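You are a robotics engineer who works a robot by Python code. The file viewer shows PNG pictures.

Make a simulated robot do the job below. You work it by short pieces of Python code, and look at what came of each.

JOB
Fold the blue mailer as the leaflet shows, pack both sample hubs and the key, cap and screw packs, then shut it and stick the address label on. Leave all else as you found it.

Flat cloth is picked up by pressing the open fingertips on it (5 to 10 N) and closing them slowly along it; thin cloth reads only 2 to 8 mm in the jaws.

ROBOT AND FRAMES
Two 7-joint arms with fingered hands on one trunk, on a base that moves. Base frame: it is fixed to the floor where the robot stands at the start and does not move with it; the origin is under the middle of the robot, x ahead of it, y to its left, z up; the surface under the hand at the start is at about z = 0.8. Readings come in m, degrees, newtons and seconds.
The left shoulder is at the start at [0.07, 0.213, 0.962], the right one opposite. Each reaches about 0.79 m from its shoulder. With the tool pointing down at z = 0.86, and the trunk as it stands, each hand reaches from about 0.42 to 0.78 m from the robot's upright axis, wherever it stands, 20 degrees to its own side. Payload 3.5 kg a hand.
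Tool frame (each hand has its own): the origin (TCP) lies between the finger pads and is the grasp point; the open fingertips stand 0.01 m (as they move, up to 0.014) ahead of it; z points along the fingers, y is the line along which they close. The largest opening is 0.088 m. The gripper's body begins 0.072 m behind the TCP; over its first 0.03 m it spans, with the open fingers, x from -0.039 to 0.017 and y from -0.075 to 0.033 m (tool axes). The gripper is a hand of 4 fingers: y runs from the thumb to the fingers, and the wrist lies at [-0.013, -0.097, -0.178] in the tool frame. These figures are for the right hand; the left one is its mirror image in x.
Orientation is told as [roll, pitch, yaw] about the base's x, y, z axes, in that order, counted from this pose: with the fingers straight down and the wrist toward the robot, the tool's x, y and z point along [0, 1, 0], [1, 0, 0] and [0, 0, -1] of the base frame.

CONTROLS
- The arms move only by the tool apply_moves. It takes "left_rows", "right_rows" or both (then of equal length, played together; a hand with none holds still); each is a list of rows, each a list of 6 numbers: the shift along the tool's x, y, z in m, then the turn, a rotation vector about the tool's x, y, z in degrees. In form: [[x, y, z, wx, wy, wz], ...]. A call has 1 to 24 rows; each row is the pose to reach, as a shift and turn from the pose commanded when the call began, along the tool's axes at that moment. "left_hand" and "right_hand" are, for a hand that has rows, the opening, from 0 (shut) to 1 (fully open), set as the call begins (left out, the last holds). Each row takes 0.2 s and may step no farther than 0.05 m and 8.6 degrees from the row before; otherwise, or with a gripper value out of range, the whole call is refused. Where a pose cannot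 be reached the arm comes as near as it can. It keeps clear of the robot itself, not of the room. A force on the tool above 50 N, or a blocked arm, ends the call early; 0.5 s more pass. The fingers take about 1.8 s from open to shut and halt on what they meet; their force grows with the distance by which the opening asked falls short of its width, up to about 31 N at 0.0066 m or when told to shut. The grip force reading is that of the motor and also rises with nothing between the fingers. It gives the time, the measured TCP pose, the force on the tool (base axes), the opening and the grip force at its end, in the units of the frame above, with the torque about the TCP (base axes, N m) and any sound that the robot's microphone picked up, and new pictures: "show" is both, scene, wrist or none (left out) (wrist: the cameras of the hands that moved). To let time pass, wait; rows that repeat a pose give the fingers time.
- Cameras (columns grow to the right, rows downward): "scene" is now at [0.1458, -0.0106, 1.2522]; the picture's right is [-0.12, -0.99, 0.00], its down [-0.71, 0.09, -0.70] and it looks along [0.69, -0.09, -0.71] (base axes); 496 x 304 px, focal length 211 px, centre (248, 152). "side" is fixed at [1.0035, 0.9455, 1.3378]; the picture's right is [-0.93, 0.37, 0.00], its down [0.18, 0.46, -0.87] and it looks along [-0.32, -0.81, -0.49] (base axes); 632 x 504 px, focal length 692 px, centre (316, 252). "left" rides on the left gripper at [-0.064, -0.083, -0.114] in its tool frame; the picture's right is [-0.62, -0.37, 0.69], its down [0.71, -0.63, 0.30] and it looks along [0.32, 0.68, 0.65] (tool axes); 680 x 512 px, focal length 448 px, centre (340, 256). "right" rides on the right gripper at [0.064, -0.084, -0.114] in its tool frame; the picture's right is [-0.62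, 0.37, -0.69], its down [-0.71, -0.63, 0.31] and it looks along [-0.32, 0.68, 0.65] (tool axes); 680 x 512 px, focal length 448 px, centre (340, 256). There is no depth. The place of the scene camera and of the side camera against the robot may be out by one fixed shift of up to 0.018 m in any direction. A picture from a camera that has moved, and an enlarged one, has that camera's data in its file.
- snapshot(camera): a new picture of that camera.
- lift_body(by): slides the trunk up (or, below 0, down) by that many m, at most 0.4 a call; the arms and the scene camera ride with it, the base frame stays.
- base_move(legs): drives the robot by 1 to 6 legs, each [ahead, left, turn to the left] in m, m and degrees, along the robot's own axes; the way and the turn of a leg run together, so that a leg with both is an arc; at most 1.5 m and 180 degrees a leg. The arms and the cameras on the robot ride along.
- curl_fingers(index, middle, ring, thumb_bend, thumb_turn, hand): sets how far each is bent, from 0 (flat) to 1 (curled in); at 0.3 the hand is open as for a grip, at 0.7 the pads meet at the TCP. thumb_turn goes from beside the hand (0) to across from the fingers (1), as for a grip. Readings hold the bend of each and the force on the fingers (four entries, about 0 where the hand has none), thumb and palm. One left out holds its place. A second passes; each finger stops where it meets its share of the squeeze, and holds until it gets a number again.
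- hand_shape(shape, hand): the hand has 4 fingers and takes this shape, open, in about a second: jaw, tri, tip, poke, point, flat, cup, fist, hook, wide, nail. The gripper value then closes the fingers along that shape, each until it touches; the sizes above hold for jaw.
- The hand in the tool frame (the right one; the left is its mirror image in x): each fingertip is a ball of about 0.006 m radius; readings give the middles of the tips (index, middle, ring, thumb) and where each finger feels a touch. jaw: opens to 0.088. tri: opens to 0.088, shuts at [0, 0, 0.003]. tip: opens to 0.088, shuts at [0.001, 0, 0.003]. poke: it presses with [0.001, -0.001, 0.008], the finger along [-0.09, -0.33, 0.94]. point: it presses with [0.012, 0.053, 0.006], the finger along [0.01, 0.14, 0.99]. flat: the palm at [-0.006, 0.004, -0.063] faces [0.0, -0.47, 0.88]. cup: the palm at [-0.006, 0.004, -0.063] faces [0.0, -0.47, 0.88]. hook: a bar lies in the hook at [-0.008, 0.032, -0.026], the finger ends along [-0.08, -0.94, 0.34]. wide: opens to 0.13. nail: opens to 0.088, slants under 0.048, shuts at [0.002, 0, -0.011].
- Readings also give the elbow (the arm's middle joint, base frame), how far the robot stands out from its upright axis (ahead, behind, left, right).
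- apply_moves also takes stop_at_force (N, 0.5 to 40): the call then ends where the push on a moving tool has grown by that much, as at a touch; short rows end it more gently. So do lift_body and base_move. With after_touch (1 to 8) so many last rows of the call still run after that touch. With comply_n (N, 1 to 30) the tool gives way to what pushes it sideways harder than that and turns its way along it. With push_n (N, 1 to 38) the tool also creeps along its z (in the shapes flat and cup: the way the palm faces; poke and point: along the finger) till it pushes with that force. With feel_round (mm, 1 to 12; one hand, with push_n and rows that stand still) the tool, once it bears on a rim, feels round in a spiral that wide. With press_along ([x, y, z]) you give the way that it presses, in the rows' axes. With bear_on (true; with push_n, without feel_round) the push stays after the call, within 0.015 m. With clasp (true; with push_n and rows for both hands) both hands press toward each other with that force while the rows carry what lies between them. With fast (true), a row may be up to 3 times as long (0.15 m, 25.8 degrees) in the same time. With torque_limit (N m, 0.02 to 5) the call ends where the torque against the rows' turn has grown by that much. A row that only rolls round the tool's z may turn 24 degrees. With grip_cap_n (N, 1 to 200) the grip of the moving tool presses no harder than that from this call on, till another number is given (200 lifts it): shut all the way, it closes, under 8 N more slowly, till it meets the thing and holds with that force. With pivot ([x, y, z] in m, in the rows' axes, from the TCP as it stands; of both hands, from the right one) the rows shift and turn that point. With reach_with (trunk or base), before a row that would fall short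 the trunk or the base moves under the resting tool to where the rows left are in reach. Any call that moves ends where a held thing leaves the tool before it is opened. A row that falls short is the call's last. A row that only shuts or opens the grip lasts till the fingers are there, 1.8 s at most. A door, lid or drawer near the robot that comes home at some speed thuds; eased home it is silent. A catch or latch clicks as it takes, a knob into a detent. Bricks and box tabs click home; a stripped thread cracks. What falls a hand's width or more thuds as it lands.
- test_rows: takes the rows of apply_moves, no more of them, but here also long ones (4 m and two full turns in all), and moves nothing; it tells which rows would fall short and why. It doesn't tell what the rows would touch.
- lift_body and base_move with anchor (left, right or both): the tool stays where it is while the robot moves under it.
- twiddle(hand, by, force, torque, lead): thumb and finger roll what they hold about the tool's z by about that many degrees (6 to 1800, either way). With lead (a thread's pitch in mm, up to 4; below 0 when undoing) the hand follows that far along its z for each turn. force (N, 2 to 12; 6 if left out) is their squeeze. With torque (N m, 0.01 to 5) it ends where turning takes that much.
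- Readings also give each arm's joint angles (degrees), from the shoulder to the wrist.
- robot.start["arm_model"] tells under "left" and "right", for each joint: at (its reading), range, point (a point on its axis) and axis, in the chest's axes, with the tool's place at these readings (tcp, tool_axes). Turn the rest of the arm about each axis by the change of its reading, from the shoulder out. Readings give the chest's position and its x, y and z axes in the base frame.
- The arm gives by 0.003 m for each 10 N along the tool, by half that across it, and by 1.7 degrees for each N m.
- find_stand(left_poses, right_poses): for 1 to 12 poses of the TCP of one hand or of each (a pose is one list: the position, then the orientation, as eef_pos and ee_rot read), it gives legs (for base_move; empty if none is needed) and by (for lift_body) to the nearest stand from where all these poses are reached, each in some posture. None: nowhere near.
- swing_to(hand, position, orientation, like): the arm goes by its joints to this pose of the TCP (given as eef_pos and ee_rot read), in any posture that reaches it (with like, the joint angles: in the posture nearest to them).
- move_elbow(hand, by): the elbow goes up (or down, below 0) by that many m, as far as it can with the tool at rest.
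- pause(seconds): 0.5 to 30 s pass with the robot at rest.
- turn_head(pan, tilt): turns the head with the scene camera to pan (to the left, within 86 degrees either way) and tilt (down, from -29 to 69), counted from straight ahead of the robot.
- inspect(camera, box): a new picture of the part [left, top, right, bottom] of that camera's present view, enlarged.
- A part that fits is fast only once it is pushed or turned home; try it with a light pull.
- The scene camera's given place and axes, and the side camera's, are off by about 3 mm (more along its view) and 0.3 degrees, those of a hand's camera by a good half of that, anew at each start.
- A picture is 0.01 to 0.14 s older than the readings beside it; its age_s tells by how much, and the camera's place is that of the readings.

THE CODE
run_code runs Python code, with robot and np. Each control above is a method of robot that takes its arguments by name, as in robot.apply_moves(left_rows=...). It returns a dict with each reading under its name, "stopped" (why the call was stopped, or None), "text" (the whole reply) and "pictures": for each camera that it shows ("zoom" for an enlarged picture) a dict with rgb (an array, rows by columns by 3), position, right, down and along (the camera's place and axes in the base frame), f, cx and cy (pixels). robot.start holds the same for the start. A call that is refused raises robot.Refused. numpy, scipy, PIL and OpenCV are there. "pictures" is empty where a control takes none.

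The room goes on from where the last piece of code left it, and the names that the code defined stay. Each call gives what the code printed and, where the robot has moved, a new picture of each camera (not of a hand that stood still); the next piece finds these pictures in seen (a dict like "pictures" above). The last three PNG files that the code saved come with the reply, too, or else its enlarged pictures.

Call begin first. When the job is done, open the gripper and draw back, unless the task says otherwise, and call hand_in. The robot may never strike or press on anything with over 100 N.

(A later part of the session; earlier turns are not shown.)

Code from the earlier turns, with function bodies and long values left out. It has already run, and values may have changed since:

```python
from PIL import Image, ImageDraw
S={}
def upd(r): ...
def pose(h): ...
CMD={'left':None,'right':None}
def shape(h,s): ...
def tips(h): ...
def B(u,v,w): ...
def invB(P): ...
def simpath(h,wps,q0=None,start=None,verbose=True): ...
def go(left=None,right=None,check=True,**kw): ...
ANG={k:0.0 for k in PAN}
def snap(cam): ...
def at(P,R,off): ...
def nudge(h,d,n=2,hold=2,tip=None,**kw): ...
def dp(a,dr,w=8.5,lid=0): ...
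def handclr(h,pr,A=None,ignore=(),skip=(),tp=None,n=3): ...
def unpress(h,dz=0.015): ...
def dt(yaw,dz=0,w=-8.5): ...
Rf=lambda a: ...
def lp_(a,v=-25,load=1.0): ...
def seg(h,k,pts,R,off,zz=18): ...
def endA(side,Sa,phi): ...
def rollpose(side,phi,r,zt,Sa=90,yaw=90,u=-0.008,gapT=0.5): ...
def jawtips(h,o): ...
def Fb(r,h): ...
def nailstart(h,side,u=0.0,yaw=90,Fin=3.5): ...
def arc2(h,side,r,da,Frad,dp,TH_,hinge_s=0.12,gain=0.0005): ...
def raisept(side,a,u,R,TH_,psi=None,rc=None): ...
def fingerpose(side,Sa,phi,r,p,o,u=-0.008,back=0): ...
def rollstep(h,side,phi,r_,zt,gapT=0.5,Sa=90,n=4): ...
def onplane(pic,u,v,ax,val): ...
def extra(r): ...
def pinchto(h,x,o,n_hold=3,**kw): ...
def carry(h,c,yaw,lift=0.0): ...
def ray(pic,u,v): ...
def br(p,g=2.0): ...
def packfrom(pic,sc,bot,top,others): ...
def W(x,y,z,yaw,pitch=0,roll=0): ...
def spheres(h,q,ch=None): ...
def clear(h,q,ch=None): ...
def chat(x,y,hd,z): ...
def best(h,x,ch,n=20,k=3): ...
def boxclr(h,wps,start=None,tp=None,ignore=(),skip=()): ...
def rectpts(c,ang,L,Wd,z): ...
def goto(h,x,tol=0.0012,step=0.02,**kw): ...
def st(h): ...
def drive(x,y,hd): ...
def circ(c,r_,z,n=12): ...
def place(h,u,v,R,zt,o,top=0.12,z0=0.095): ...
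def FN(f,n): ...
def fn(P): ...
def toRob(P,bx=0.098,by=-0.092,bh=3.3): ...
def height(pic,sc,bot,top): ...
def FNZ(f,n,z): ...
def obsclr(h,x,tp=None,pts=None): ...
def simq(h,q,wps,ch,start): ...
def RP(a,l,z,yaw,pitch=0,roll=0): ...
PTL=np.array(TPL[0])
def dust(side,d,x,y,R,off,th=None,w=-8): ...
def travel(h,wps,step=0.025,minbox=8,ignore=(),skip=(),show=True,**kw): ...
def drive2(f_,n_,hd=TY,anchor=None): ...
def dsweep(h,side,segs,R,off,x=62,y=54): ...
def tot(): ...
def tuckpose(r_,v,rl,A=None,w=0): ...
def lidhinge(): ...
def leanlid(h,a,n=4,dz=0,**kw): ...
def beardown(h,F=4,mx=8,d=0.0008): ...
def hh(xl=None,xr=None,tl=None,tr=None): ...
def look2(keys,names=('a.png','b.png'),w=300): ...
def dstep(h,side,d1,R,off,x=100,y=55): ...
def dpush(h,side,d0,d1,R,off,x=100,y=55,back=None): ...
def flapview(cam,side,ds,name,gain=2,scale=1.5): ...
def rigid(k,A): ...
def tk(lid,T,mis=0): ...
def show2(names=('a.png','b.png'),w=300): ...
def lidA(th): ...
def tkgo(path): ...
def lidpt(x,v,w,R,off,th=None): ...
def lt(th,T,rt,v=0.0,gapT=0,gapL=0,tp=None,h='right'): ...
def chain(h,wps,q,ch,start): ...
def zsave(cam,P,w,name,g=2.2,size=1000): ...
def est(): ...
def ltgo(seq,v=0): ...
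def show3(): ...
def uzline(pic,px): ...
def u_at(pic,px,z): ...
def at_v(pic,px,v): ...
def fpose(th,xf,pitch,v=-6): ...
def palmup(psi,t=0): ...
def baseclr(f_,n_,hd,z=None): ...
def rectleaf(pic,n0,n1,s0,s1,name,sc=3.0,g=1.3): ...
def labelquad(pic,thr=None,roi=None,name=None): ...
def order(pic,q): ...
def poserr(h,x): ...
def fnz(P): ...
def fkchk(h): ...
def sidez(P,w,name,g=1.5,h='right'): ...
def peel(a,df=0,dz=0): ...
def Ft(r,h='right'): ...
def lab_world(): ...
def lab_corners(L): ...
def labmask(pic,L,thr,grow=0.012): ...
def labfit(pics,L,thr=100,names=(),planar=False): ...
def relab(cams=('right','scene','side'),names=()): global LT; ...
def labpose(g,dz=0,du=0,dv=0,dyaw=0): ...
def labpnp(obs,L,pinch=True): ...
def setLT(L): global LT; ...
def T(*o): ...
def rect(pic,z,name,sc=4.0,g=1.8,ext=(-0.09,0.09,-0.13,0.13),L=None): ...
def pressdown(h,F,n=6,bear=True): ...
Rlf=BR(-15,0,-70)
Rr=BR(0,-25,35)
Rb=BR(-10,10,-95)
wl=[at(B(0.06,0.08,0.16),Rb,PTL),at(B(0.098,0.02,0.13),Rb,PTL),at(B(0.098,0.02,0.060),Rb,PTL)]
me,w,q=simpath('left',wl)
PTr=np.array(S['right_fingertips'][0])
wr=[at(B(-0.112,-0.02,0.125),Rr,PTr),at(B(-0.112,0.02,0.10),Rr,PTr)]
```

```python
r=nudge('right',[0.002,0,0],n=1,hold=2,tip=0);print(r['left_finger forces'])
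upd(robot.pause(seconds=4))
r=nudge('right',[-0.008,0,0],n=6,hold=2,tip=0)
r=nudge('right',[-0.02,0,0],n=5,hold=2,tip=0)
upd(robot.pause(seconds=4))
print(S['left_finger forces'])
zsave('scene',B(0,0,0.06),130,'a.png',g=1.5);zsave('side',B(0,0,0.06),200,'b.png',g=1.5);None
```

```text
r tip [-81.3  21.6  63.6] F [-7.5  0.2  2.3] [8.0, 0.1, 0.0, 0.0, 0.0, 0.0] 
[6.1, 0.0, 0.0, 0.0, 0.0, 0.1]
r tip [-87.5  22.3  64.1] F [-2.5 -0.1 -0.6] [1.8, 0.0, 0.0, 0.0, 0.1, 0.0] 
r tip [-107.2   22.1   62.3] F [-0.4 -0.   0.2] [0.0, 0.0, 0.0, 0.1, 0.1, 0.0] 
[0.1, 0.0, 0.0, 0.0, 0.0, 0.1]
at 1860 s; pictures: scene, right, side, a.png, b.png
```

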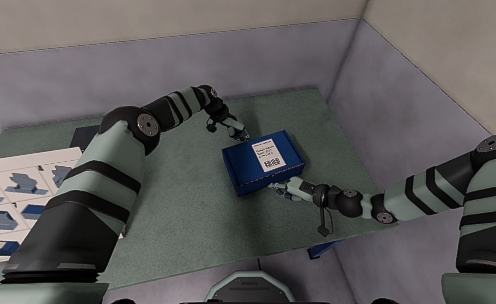

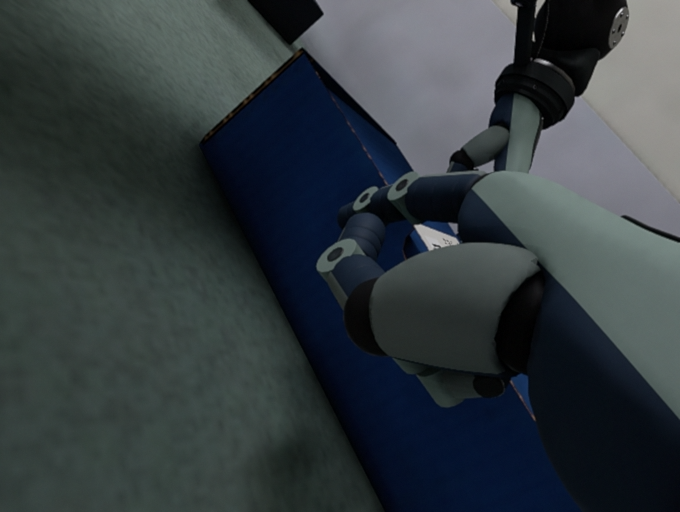

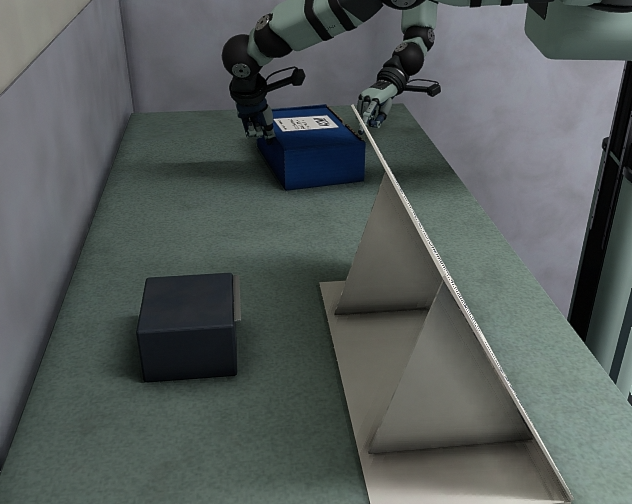

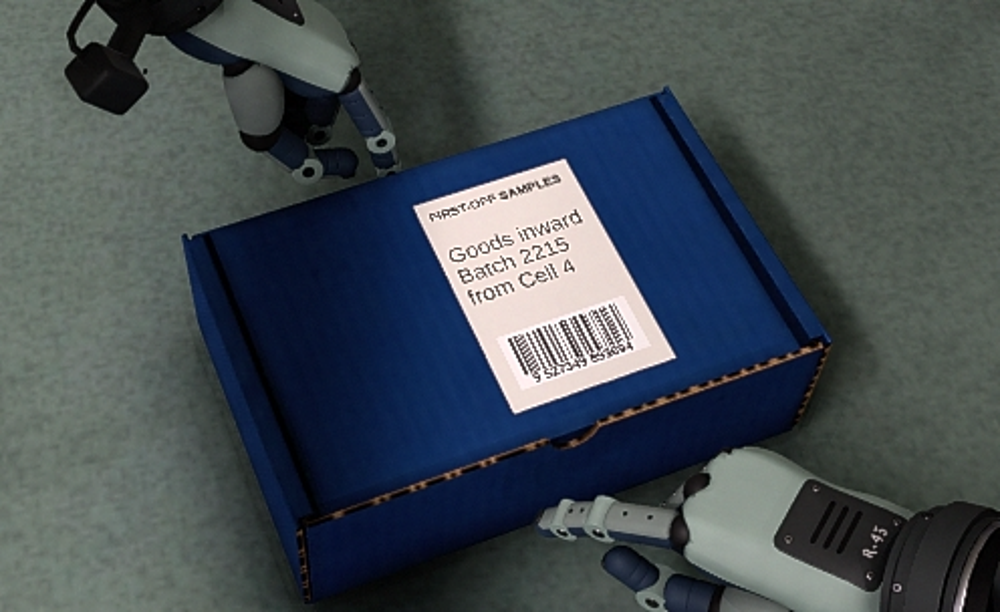

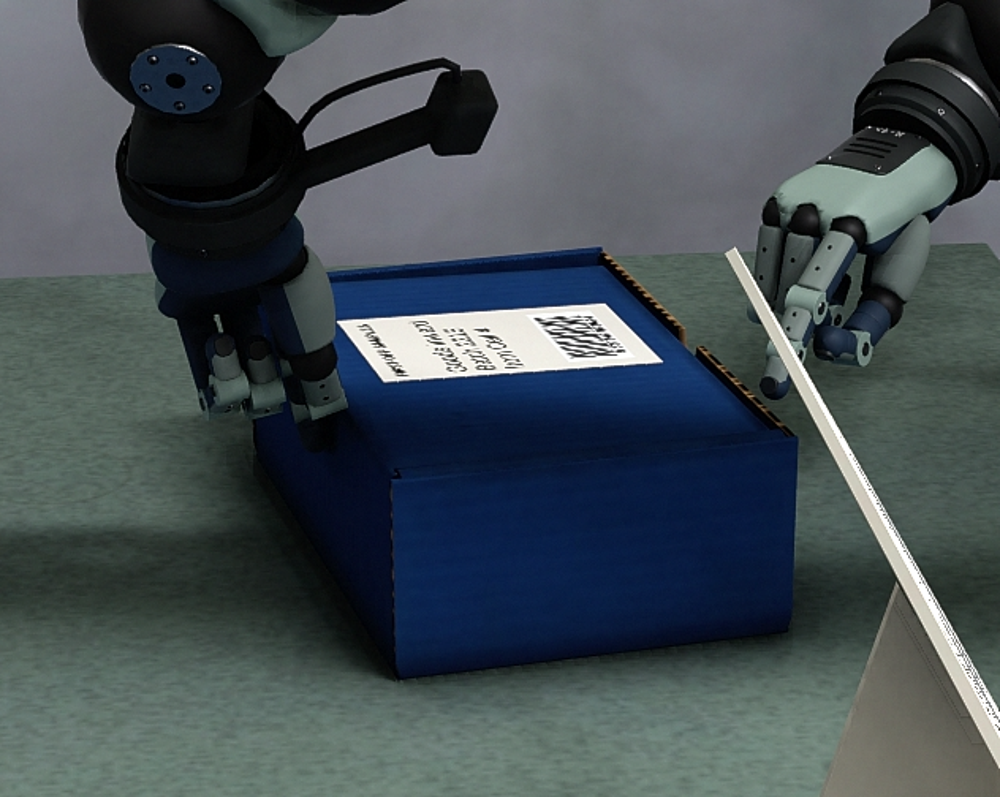

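```python
ANG['F']=90
nudge('left',[0.014,0,0],n=4,hold=1,tip=0)
travel('left',[at(B(0.098,0.02,0.135),Rb,PTL)],minbox=2)
travel('right',[at(B(-0.115,0.02,0.12),Rr,PTr),at(B(-0.13,-0.03,0.19),Rr,PTr)],minbox=5)
wl=[at(B(0.02,0.04,0.14),Rlf,PTL),at(B(-0.066,0.055,0.11),Rlf,PTL)]
simpath('left',wl);print(boxclr('left',wl),hh(wl[-1]),hh(at(B(-0.066,-0.075,0.09),Rlf,PTL)))
travel('left',wl)
for v in (0.055,-0.075):
    go(left=[at(B(-0.064,v,0.10),Rlf,PTL)],quiet=True,meas=True,step=0.02,hold=1)
    goto('left',at(B(-0.064,v,0.086),Rlf,PTL))
    pressdown('left',4,n=10,bear=False)
    r=pressdown('left',10,n=8,bear=False)
    unpress('left',0.018)
zsave('scene',B(0,0,0.06),130,'a.png',g=1.5);None
```

```text
l tip [94.7 14.7 58.7] F [-0.  -1.2 -0.4] [0.0, 0.0, 0.0, 0.1, 0.0, 0.0] 
l [ 0.659 -0.212  0.943] [-10.1, 9.7, -99.1] q [101.   3.  29.  42.   1. -59. -68.] {'rwall': 0.513, 'bwall': 0.24, 'leaf': 0.207, 'table': 0.183} gap 0.0
r [ 0.374 -0.33   0.968] [0.3, -25.1, 30.9] q [136.  50.  -5. 131. -32.  -2. -99.] {'rwall': 0.075, 'bwall': 0.536, 'leaf': 0.552, 'table': 0.208} gap 0.0809
left sim err 0.000 jointmargin 28 {'rwall': 0.518, 'bwall': 0.271, 'leaf': 0.172, 'table': 0.147} [115.  26.  35. 116.   4.   6. -54.]
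(26, 'F', 't0') (113, 'f0', 't0') (53, 'th', 't0')
l [ 0.473 -0.162  0.908] [-14.8, -0.3, -73.9] q [113.  29.  38. 116.   7.   6. -55.] {'rwall': 0.538, 'bwall': 0.445, 'leaf': 0.171, 'table': 0.149} gap 0.0
l tip [-63.6  54.3  80.4] F [0.1 0.7 2.3] [4.2, 0.0, 0.0, 0.1, 0.1, 0.1] 
l tip [-63.1  55.5  80.3] F [0.1 2.5 9. ] [10.4, 0.1, 0.1, 0.1, 0.0, 0.1] 
l tip [-64.8 -74.4  79.1] F [0.2 0.7 1.7] [2.9, 0.0, 0.1, 0.0, 0.0, 0.0] 
l tip [-64.5 -74.3  79.7] F [-0.3  3.3  9. ] [10.6, 0.1, 0.0, 0.1, 0.1, 0.1]
at 1885 s; pictures: scene, right, left, side, a.png
```

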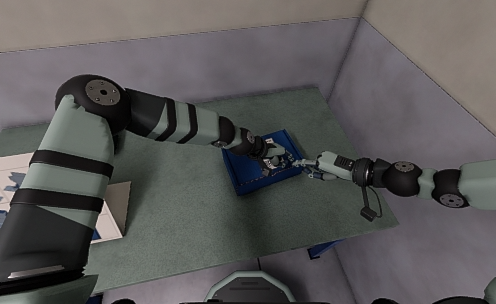

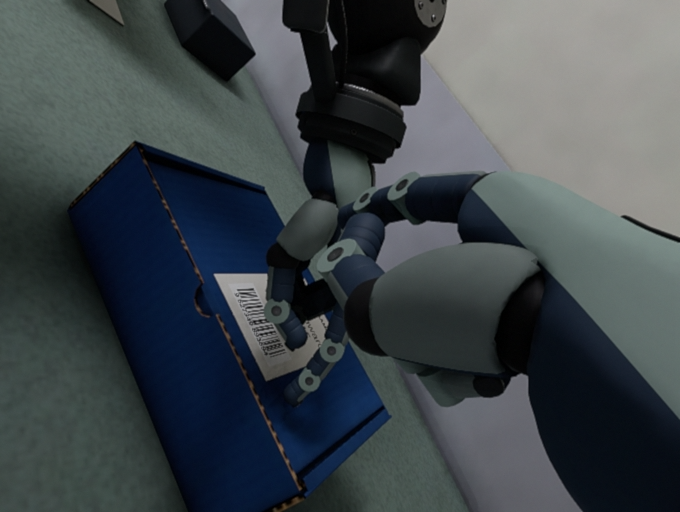

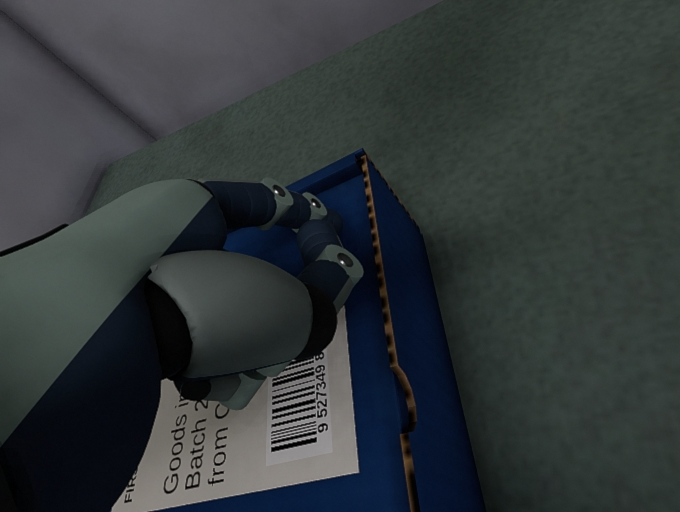

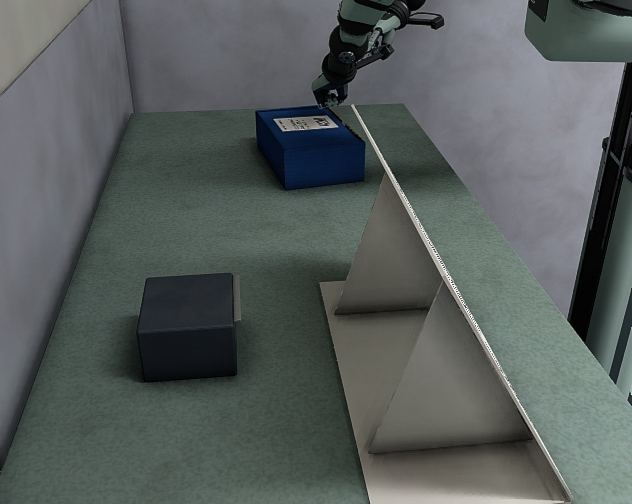

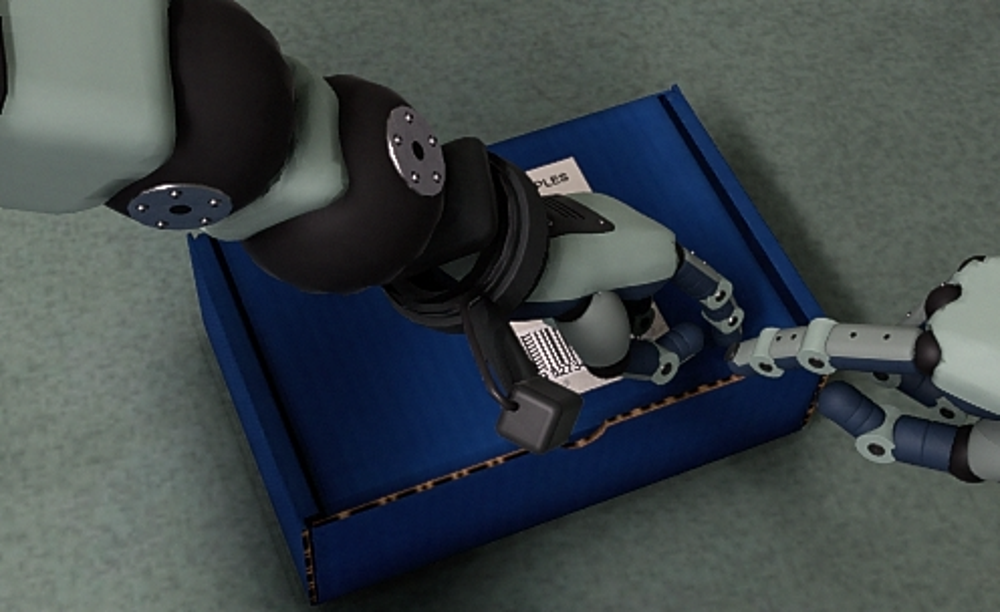

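```python
go(left=[at(B(-0.005,-0.019,0.105),Rlf,PTL)],quiet=True,meas=True,step=0.02,hold=1)
p_before=zsave('scene',B(0,0,0.06),110,'a.png',g=1.5)
goto('left',at(B(-0.005,-0.019,0.087),Rlf,PTL))
pressdown('left',5,n=12,bear=False)
Rm=pose('left')[1];pa=[float(v) for v in Rm.T@np.array([0,0,-1.])]
for i in range(4):
    r=nudge('left',[0.002,0,0],n=2,hold=3,tip=0,push_n=5,press_along=pa)
unpress('left',0.02)
go(left=[at(B(-0.005,-0.019,0.105),Rlf,PTL)],quiet=True,meas=True,step=0.02,hold=1)
p_after=zsave('scene',B(0,0,0.06),110,'b.png',g=1.5)
```

```text
l tip [ -5.7 -17.9  82.8] F [-0.   1.3  3.8] [4.4, 0.1, 0.0, 0.0, 0.0, 0.0] 
l tip [ -5.5 -18.8  82.2] F [-1.2  0.9  5. ] [3.8, 0.0, 0.0, 0.0, 0.0, 0.0] 
l tip [ -4.7 -20.1  82.3] F [-1.4  0.4  5.6] [5.5, 0.0, 0.0, 0.0, 0.0, 0.0] 
l tip [  0.2 -19.2  82.5] F [-2.2  0.2  4.8] [5.2, 0.1, 0.0, 0.1, 0.1, 0.1] 
l tip [  1.  -19.2  82.6] F [-2.3 -0.   4.8] [5.2, 0.0, 0.0, 0.0, 0.1, 0.1]
at 1897 s; pictures: scene, left, side, a.png, b.png
```

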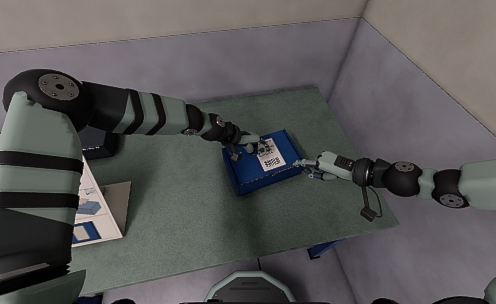

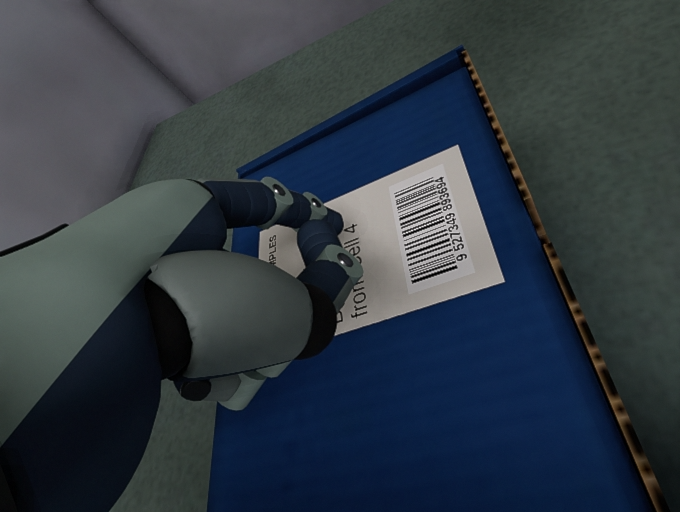

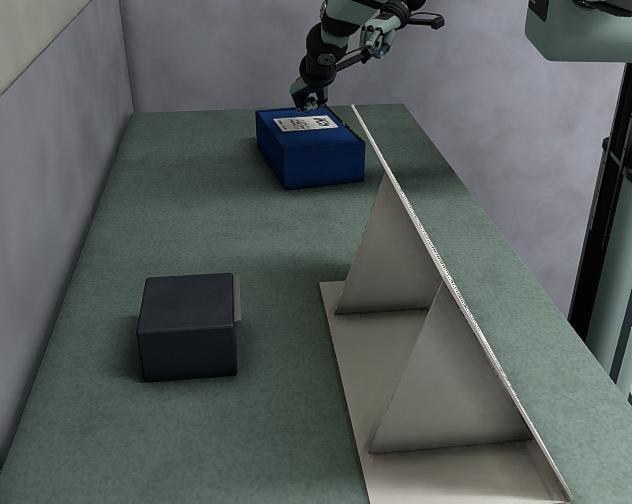

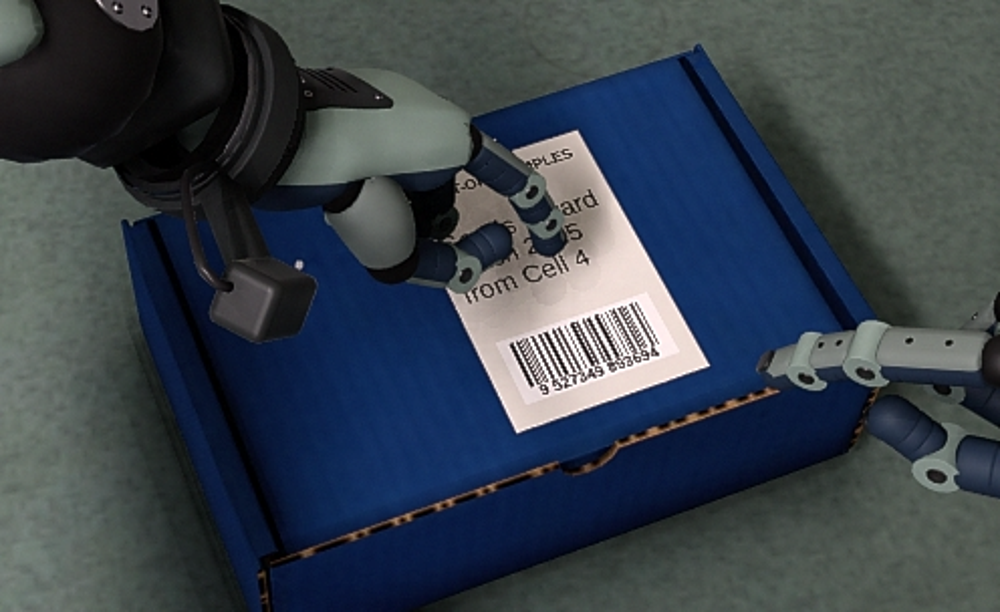

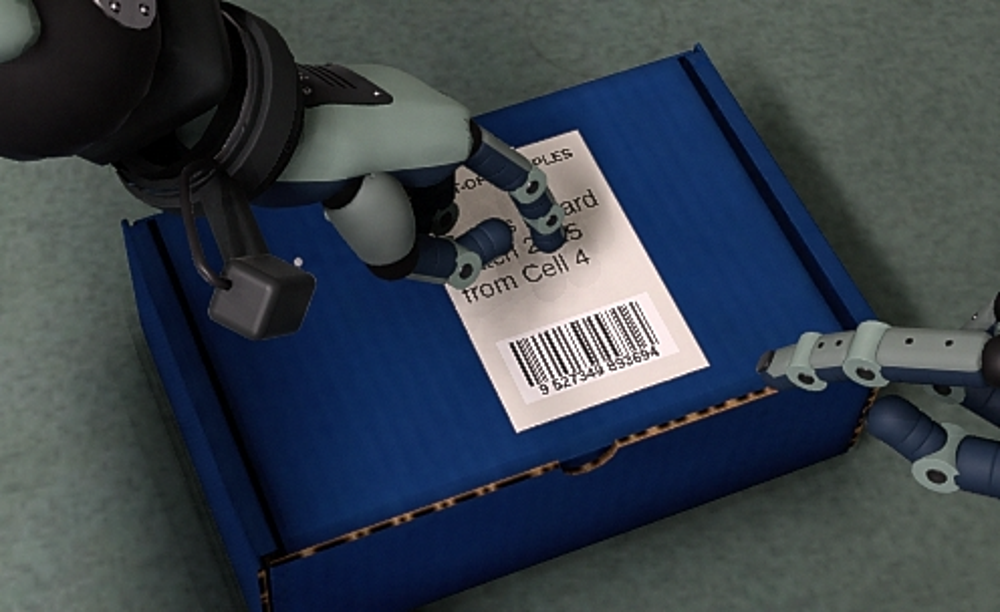

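```python
def stroke(v,u0,u1,F=8):
    go(left=[at(B(u0,v,0.098),Rlf,PTL)],quiet=True,meas=True,step=0.02,hold=1)
    goto('left',at(B(u0,v,0.0835+0.025*u0+0.003),Rlf,PTL))
    pressdown('left',F,n=12,bear=False)
    Rm=pose('left')[1];pa=[float(x) for x in Rm.T@np.array([0,0,-1.])]
    r=nudge('left',[u1-u0,0,0.025*(u1-u0)],n=20,hold=3,tip=0,push_n=F,press_along=pa)
    unpress('left',0.016)
    return r
r=stroke(-0.019,0.045,-0.050)
zsave('scene',B(0,0,0.06),110,'a.png',g=1.5);None
```

```text
l tip [ 44.6 -19.7  84.3] F [-0.5  2.   5.8] [8.2, 0.0, 0.1, 0.0, 0.0, 0.1] 
l tip [-49.6 -19.6  80.5] F [2.6 0.9 7.9] [7.4, 0.0, 0.0, 0.0, 0.0, 0.0]
at 1909 s; pictures: scene, left, side, a.png
```

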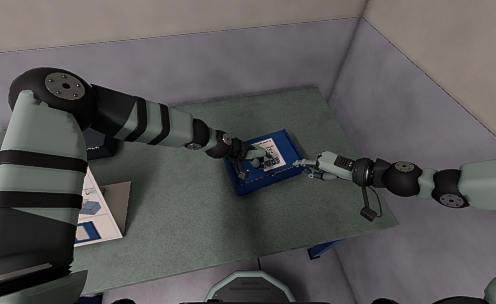

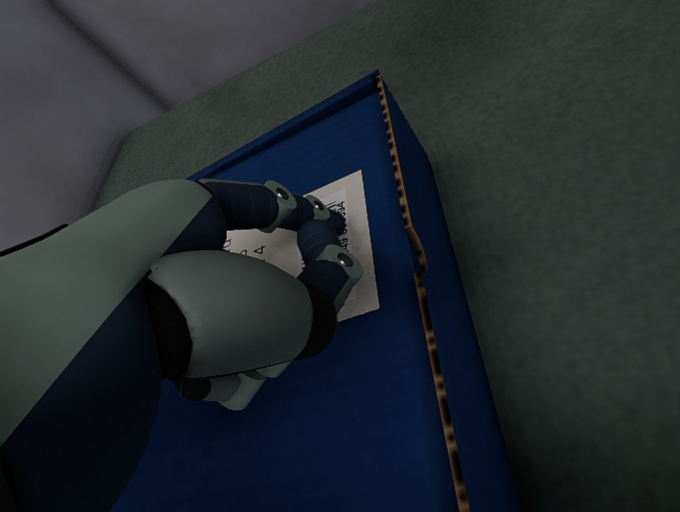

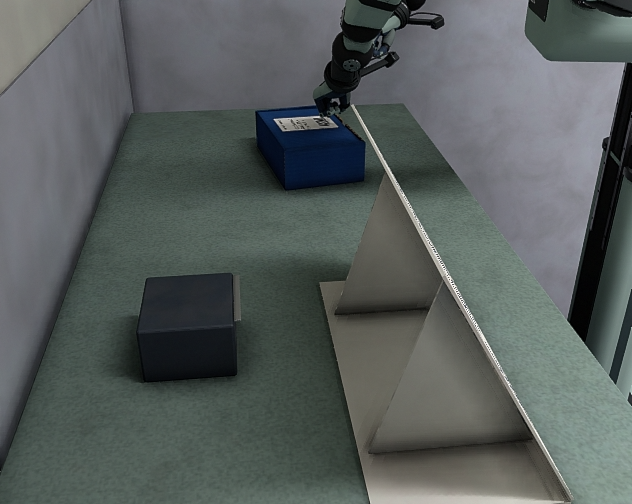

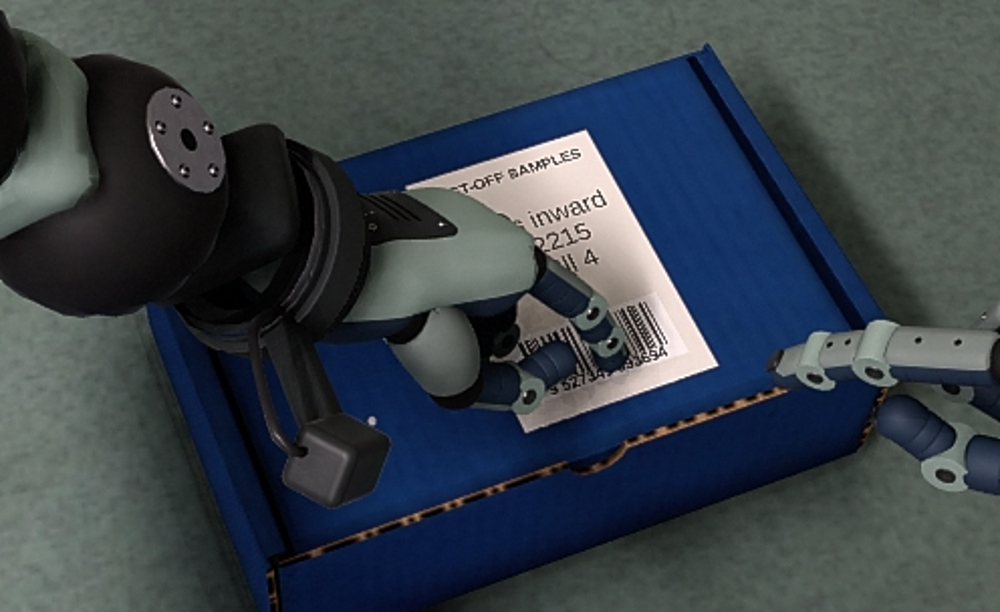

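```python
for v in (0.010,-0.047):
    r=stroke(v,0.046,-0.050)
    if r['stopped']: break
travel('left',[at(B(-0.03,0.0,0.16),Rlf,PTL),at(B(0.03,0.15,0.20),Rlf,PTL)],minbox=3)
upd(robot.pause(seconds=5))
zsave('scene',B(0,0,0.06),120,'a.png',g=1.5);zsave('side',B(0,0,0.06),200,'b.png',g=1.5);None
```

```text
l tip [45.2  9.  85. ] F [-0.5  2.3  6.5] [8.6, 0.0, 0.0, 0.0, 0.0, 0.2] 
l tip [-48.4  11.1  81.1] F [2.4 0.8 7.7] [7.6, 0.0, 0.1, 0.0, 0.0, 0.0] 
l tip [ 46.3 -47.3  83. ] F [-0.7  1.8  6.4] [8.9, 0.1, 0.0, 0.1, 0.1, 0.1] 
l tip [-47.7 -44.7  81.4] F [2.7 1.5 8. ] [8.2, 0.1, 0.0, 0.0, 0.1, 0.0] 
l [ 0.575 -0.077  0.996] [-14.8, 0.0, -74.3] q [134.  39.  23. 109.   5. -22. -60.] {'rwall': 0.648, 'bwall': 0.371, 'leaf': 0.136, 'table': 0.237} gap 0.0804
at 1939 s; pictures: scene, left, side, a.png, b.png
```

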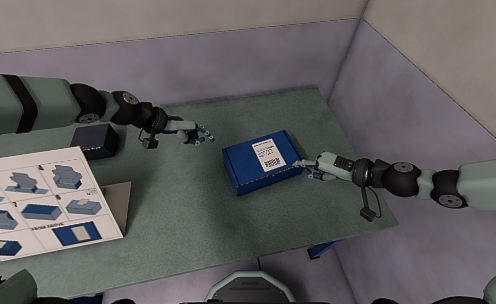

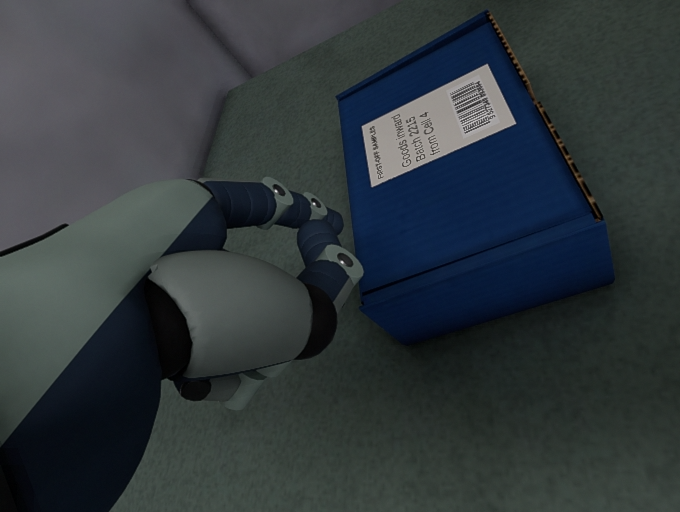

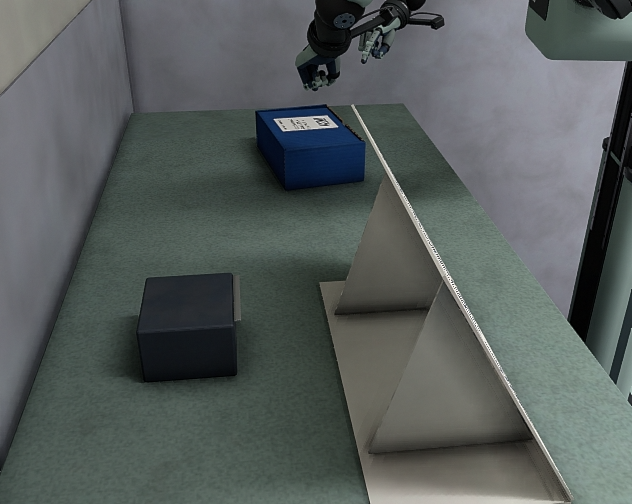

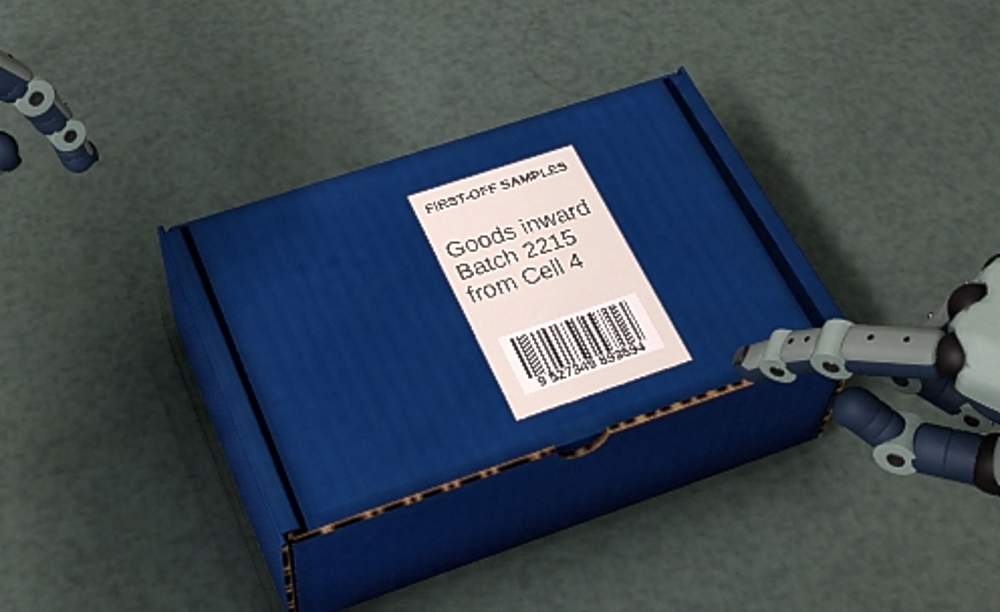

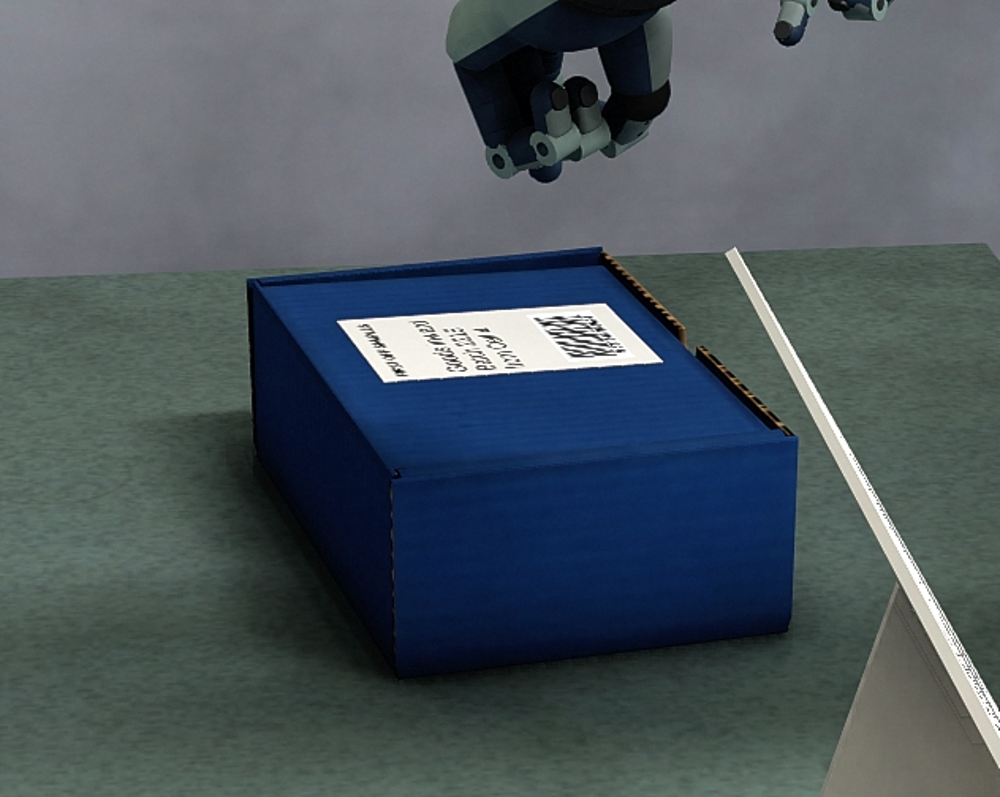

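```python
travel('right',[at(B(-0.11,0.0,0.21),Rr,PTr)],minbox=5)
w=baseclr(-0.05,0.05,-15.2);print(w)
assert min(w.values())>0.05
drive2(-0.05,0.05,-15.2)
shape('left','jaw');shape('right','jaw')
upd(robot.apply_moves(left_rows=[[0]*6]*2,right_rows=[[0]*6]*2,left_hand=1.0,right_hand=1.0))
upd(robot.turn_head(pan=0,tilt=42))
upd(robot.pause(seconds=15))
st('left');st('right')
zsave('scene',B(0,0,0.06),110,'a.png',g=1.5)
a=Image.fromarray(robot.start['pictures']['side']['rgb']);b=Image.fromarray(snap('side')['rgb'])
im=Image.new('RGB',(a.width*2,a.height));im.paste(a,(0,0));im.paste(b,(a.width,0));im.save('b.png')
zsave('scene',np.r_[FN(0.5,0.56),0.93],200,'c.png',g=1.3,size=1400);None
```

```text
r [ 0.393 -0.304  0.989] [0.1, -24.7, 31.0] q [137.  45.   0. 133. -30.   4. -93.] {'rwall': 0.094, 'bwall': 0.525, 'leaf': 0.521, 'table': 0.229} gap 0.0809
{'lrwall': 0.648, 'lbwall': 0.372, 'lleaf': 0.132, 'ltable': 0.236, 'rrwall': 0.094, 'rbwall': 0.525, 'rleaf': 0.44, 'rtable': 0.229}
[-0.0338, 0.0616, -15.7] [-0.0312, 0.0595, 1.2012] [] None
l [0.469 0.083 0.996] [-14.8, 0.1, -63.8] q [134.  39.  23. 109.   5. -22. -60.] {'rwall': 0.776, 'bwall': 0.517, 'leaf': 0.132, 'table': 0.237} gap 0.0819
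r [ 0.331 -0.174  0.988] [-0.1, -24.8, 41.5] q [137.  45.   0. 133. -31.   4. -94.] {'rwall': 0.164, 'bwall': 0.613, 'leaf': 0.439, 'table': 0.229} gap 0.0871
at 1962 s; pictures: scene, right, left, side, a.png, b.png, c.png
```

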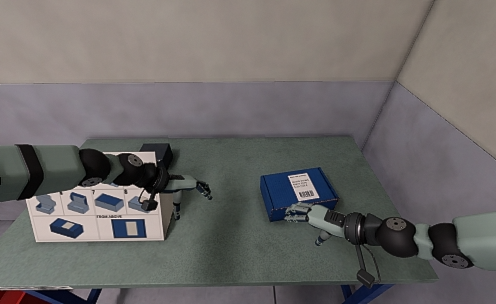

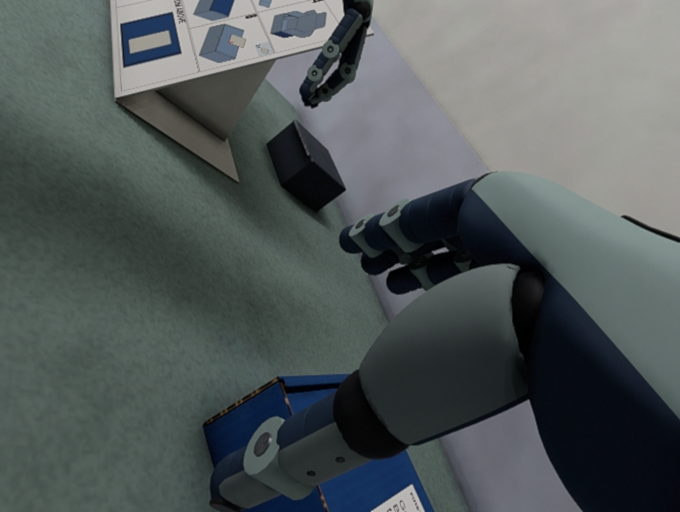

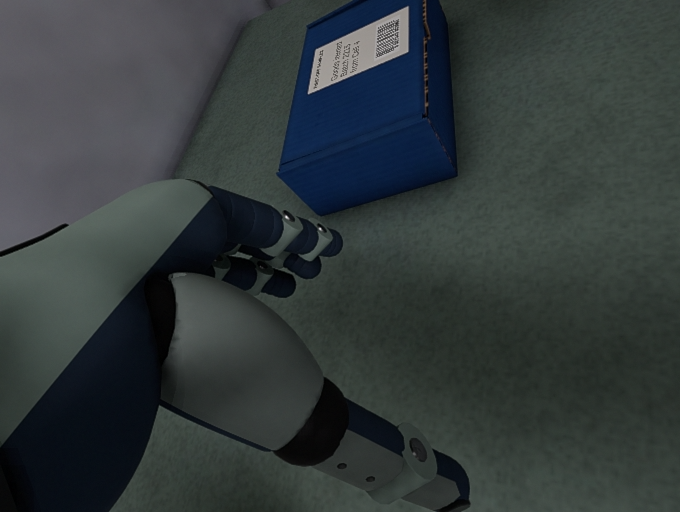

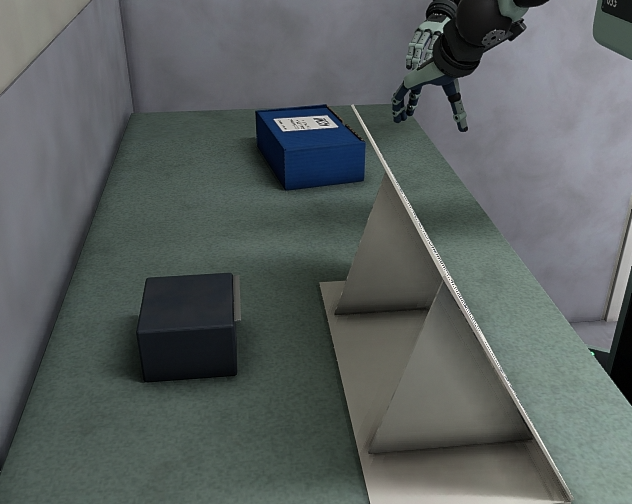

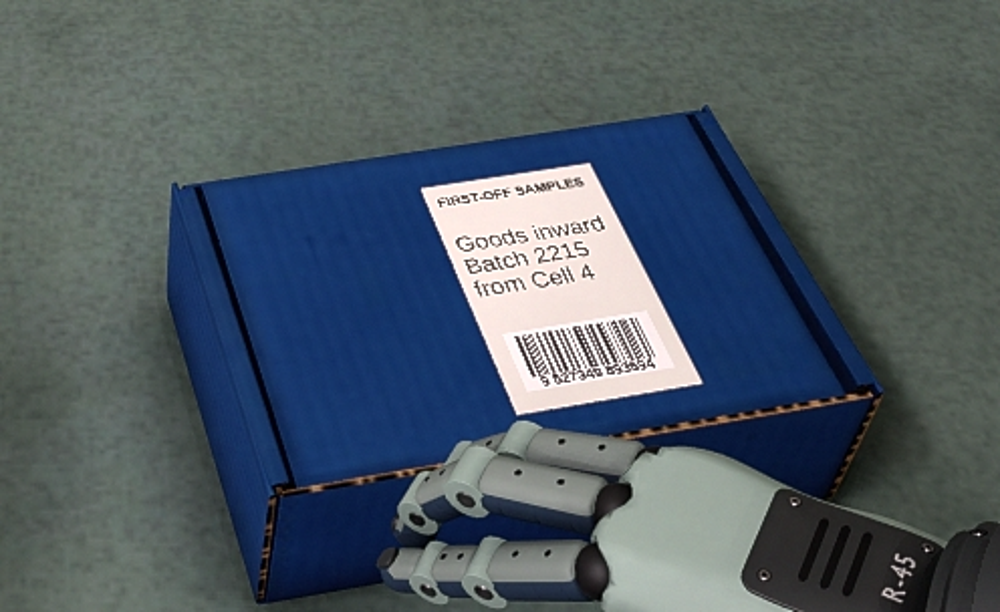

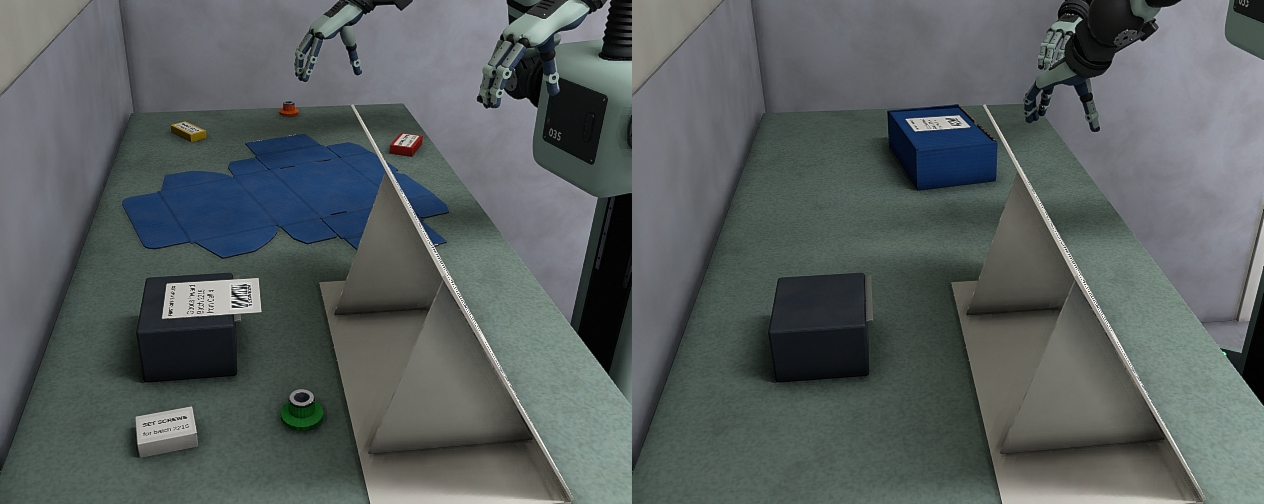

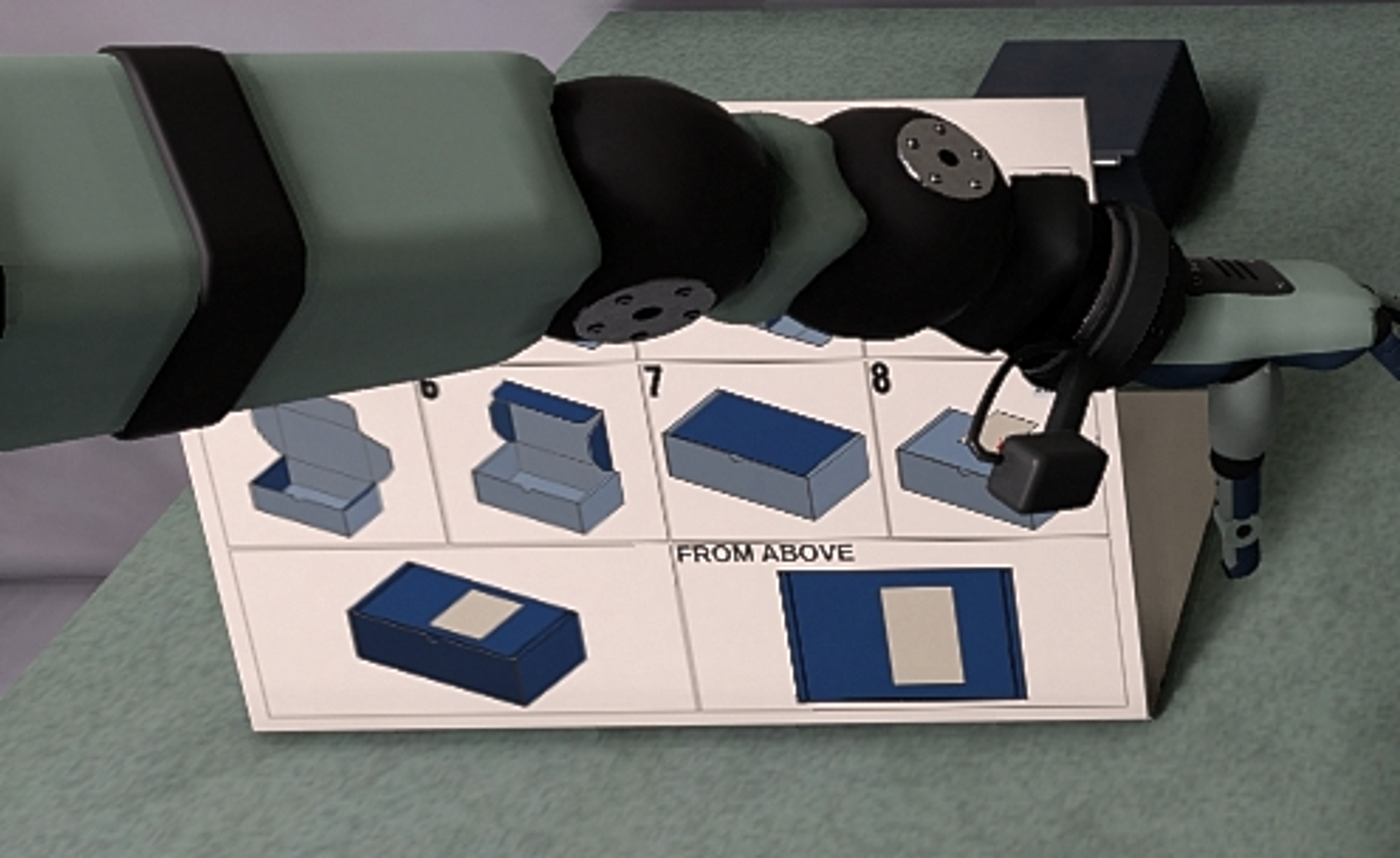

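Request:
hand_in()

```text
Handed in.
```

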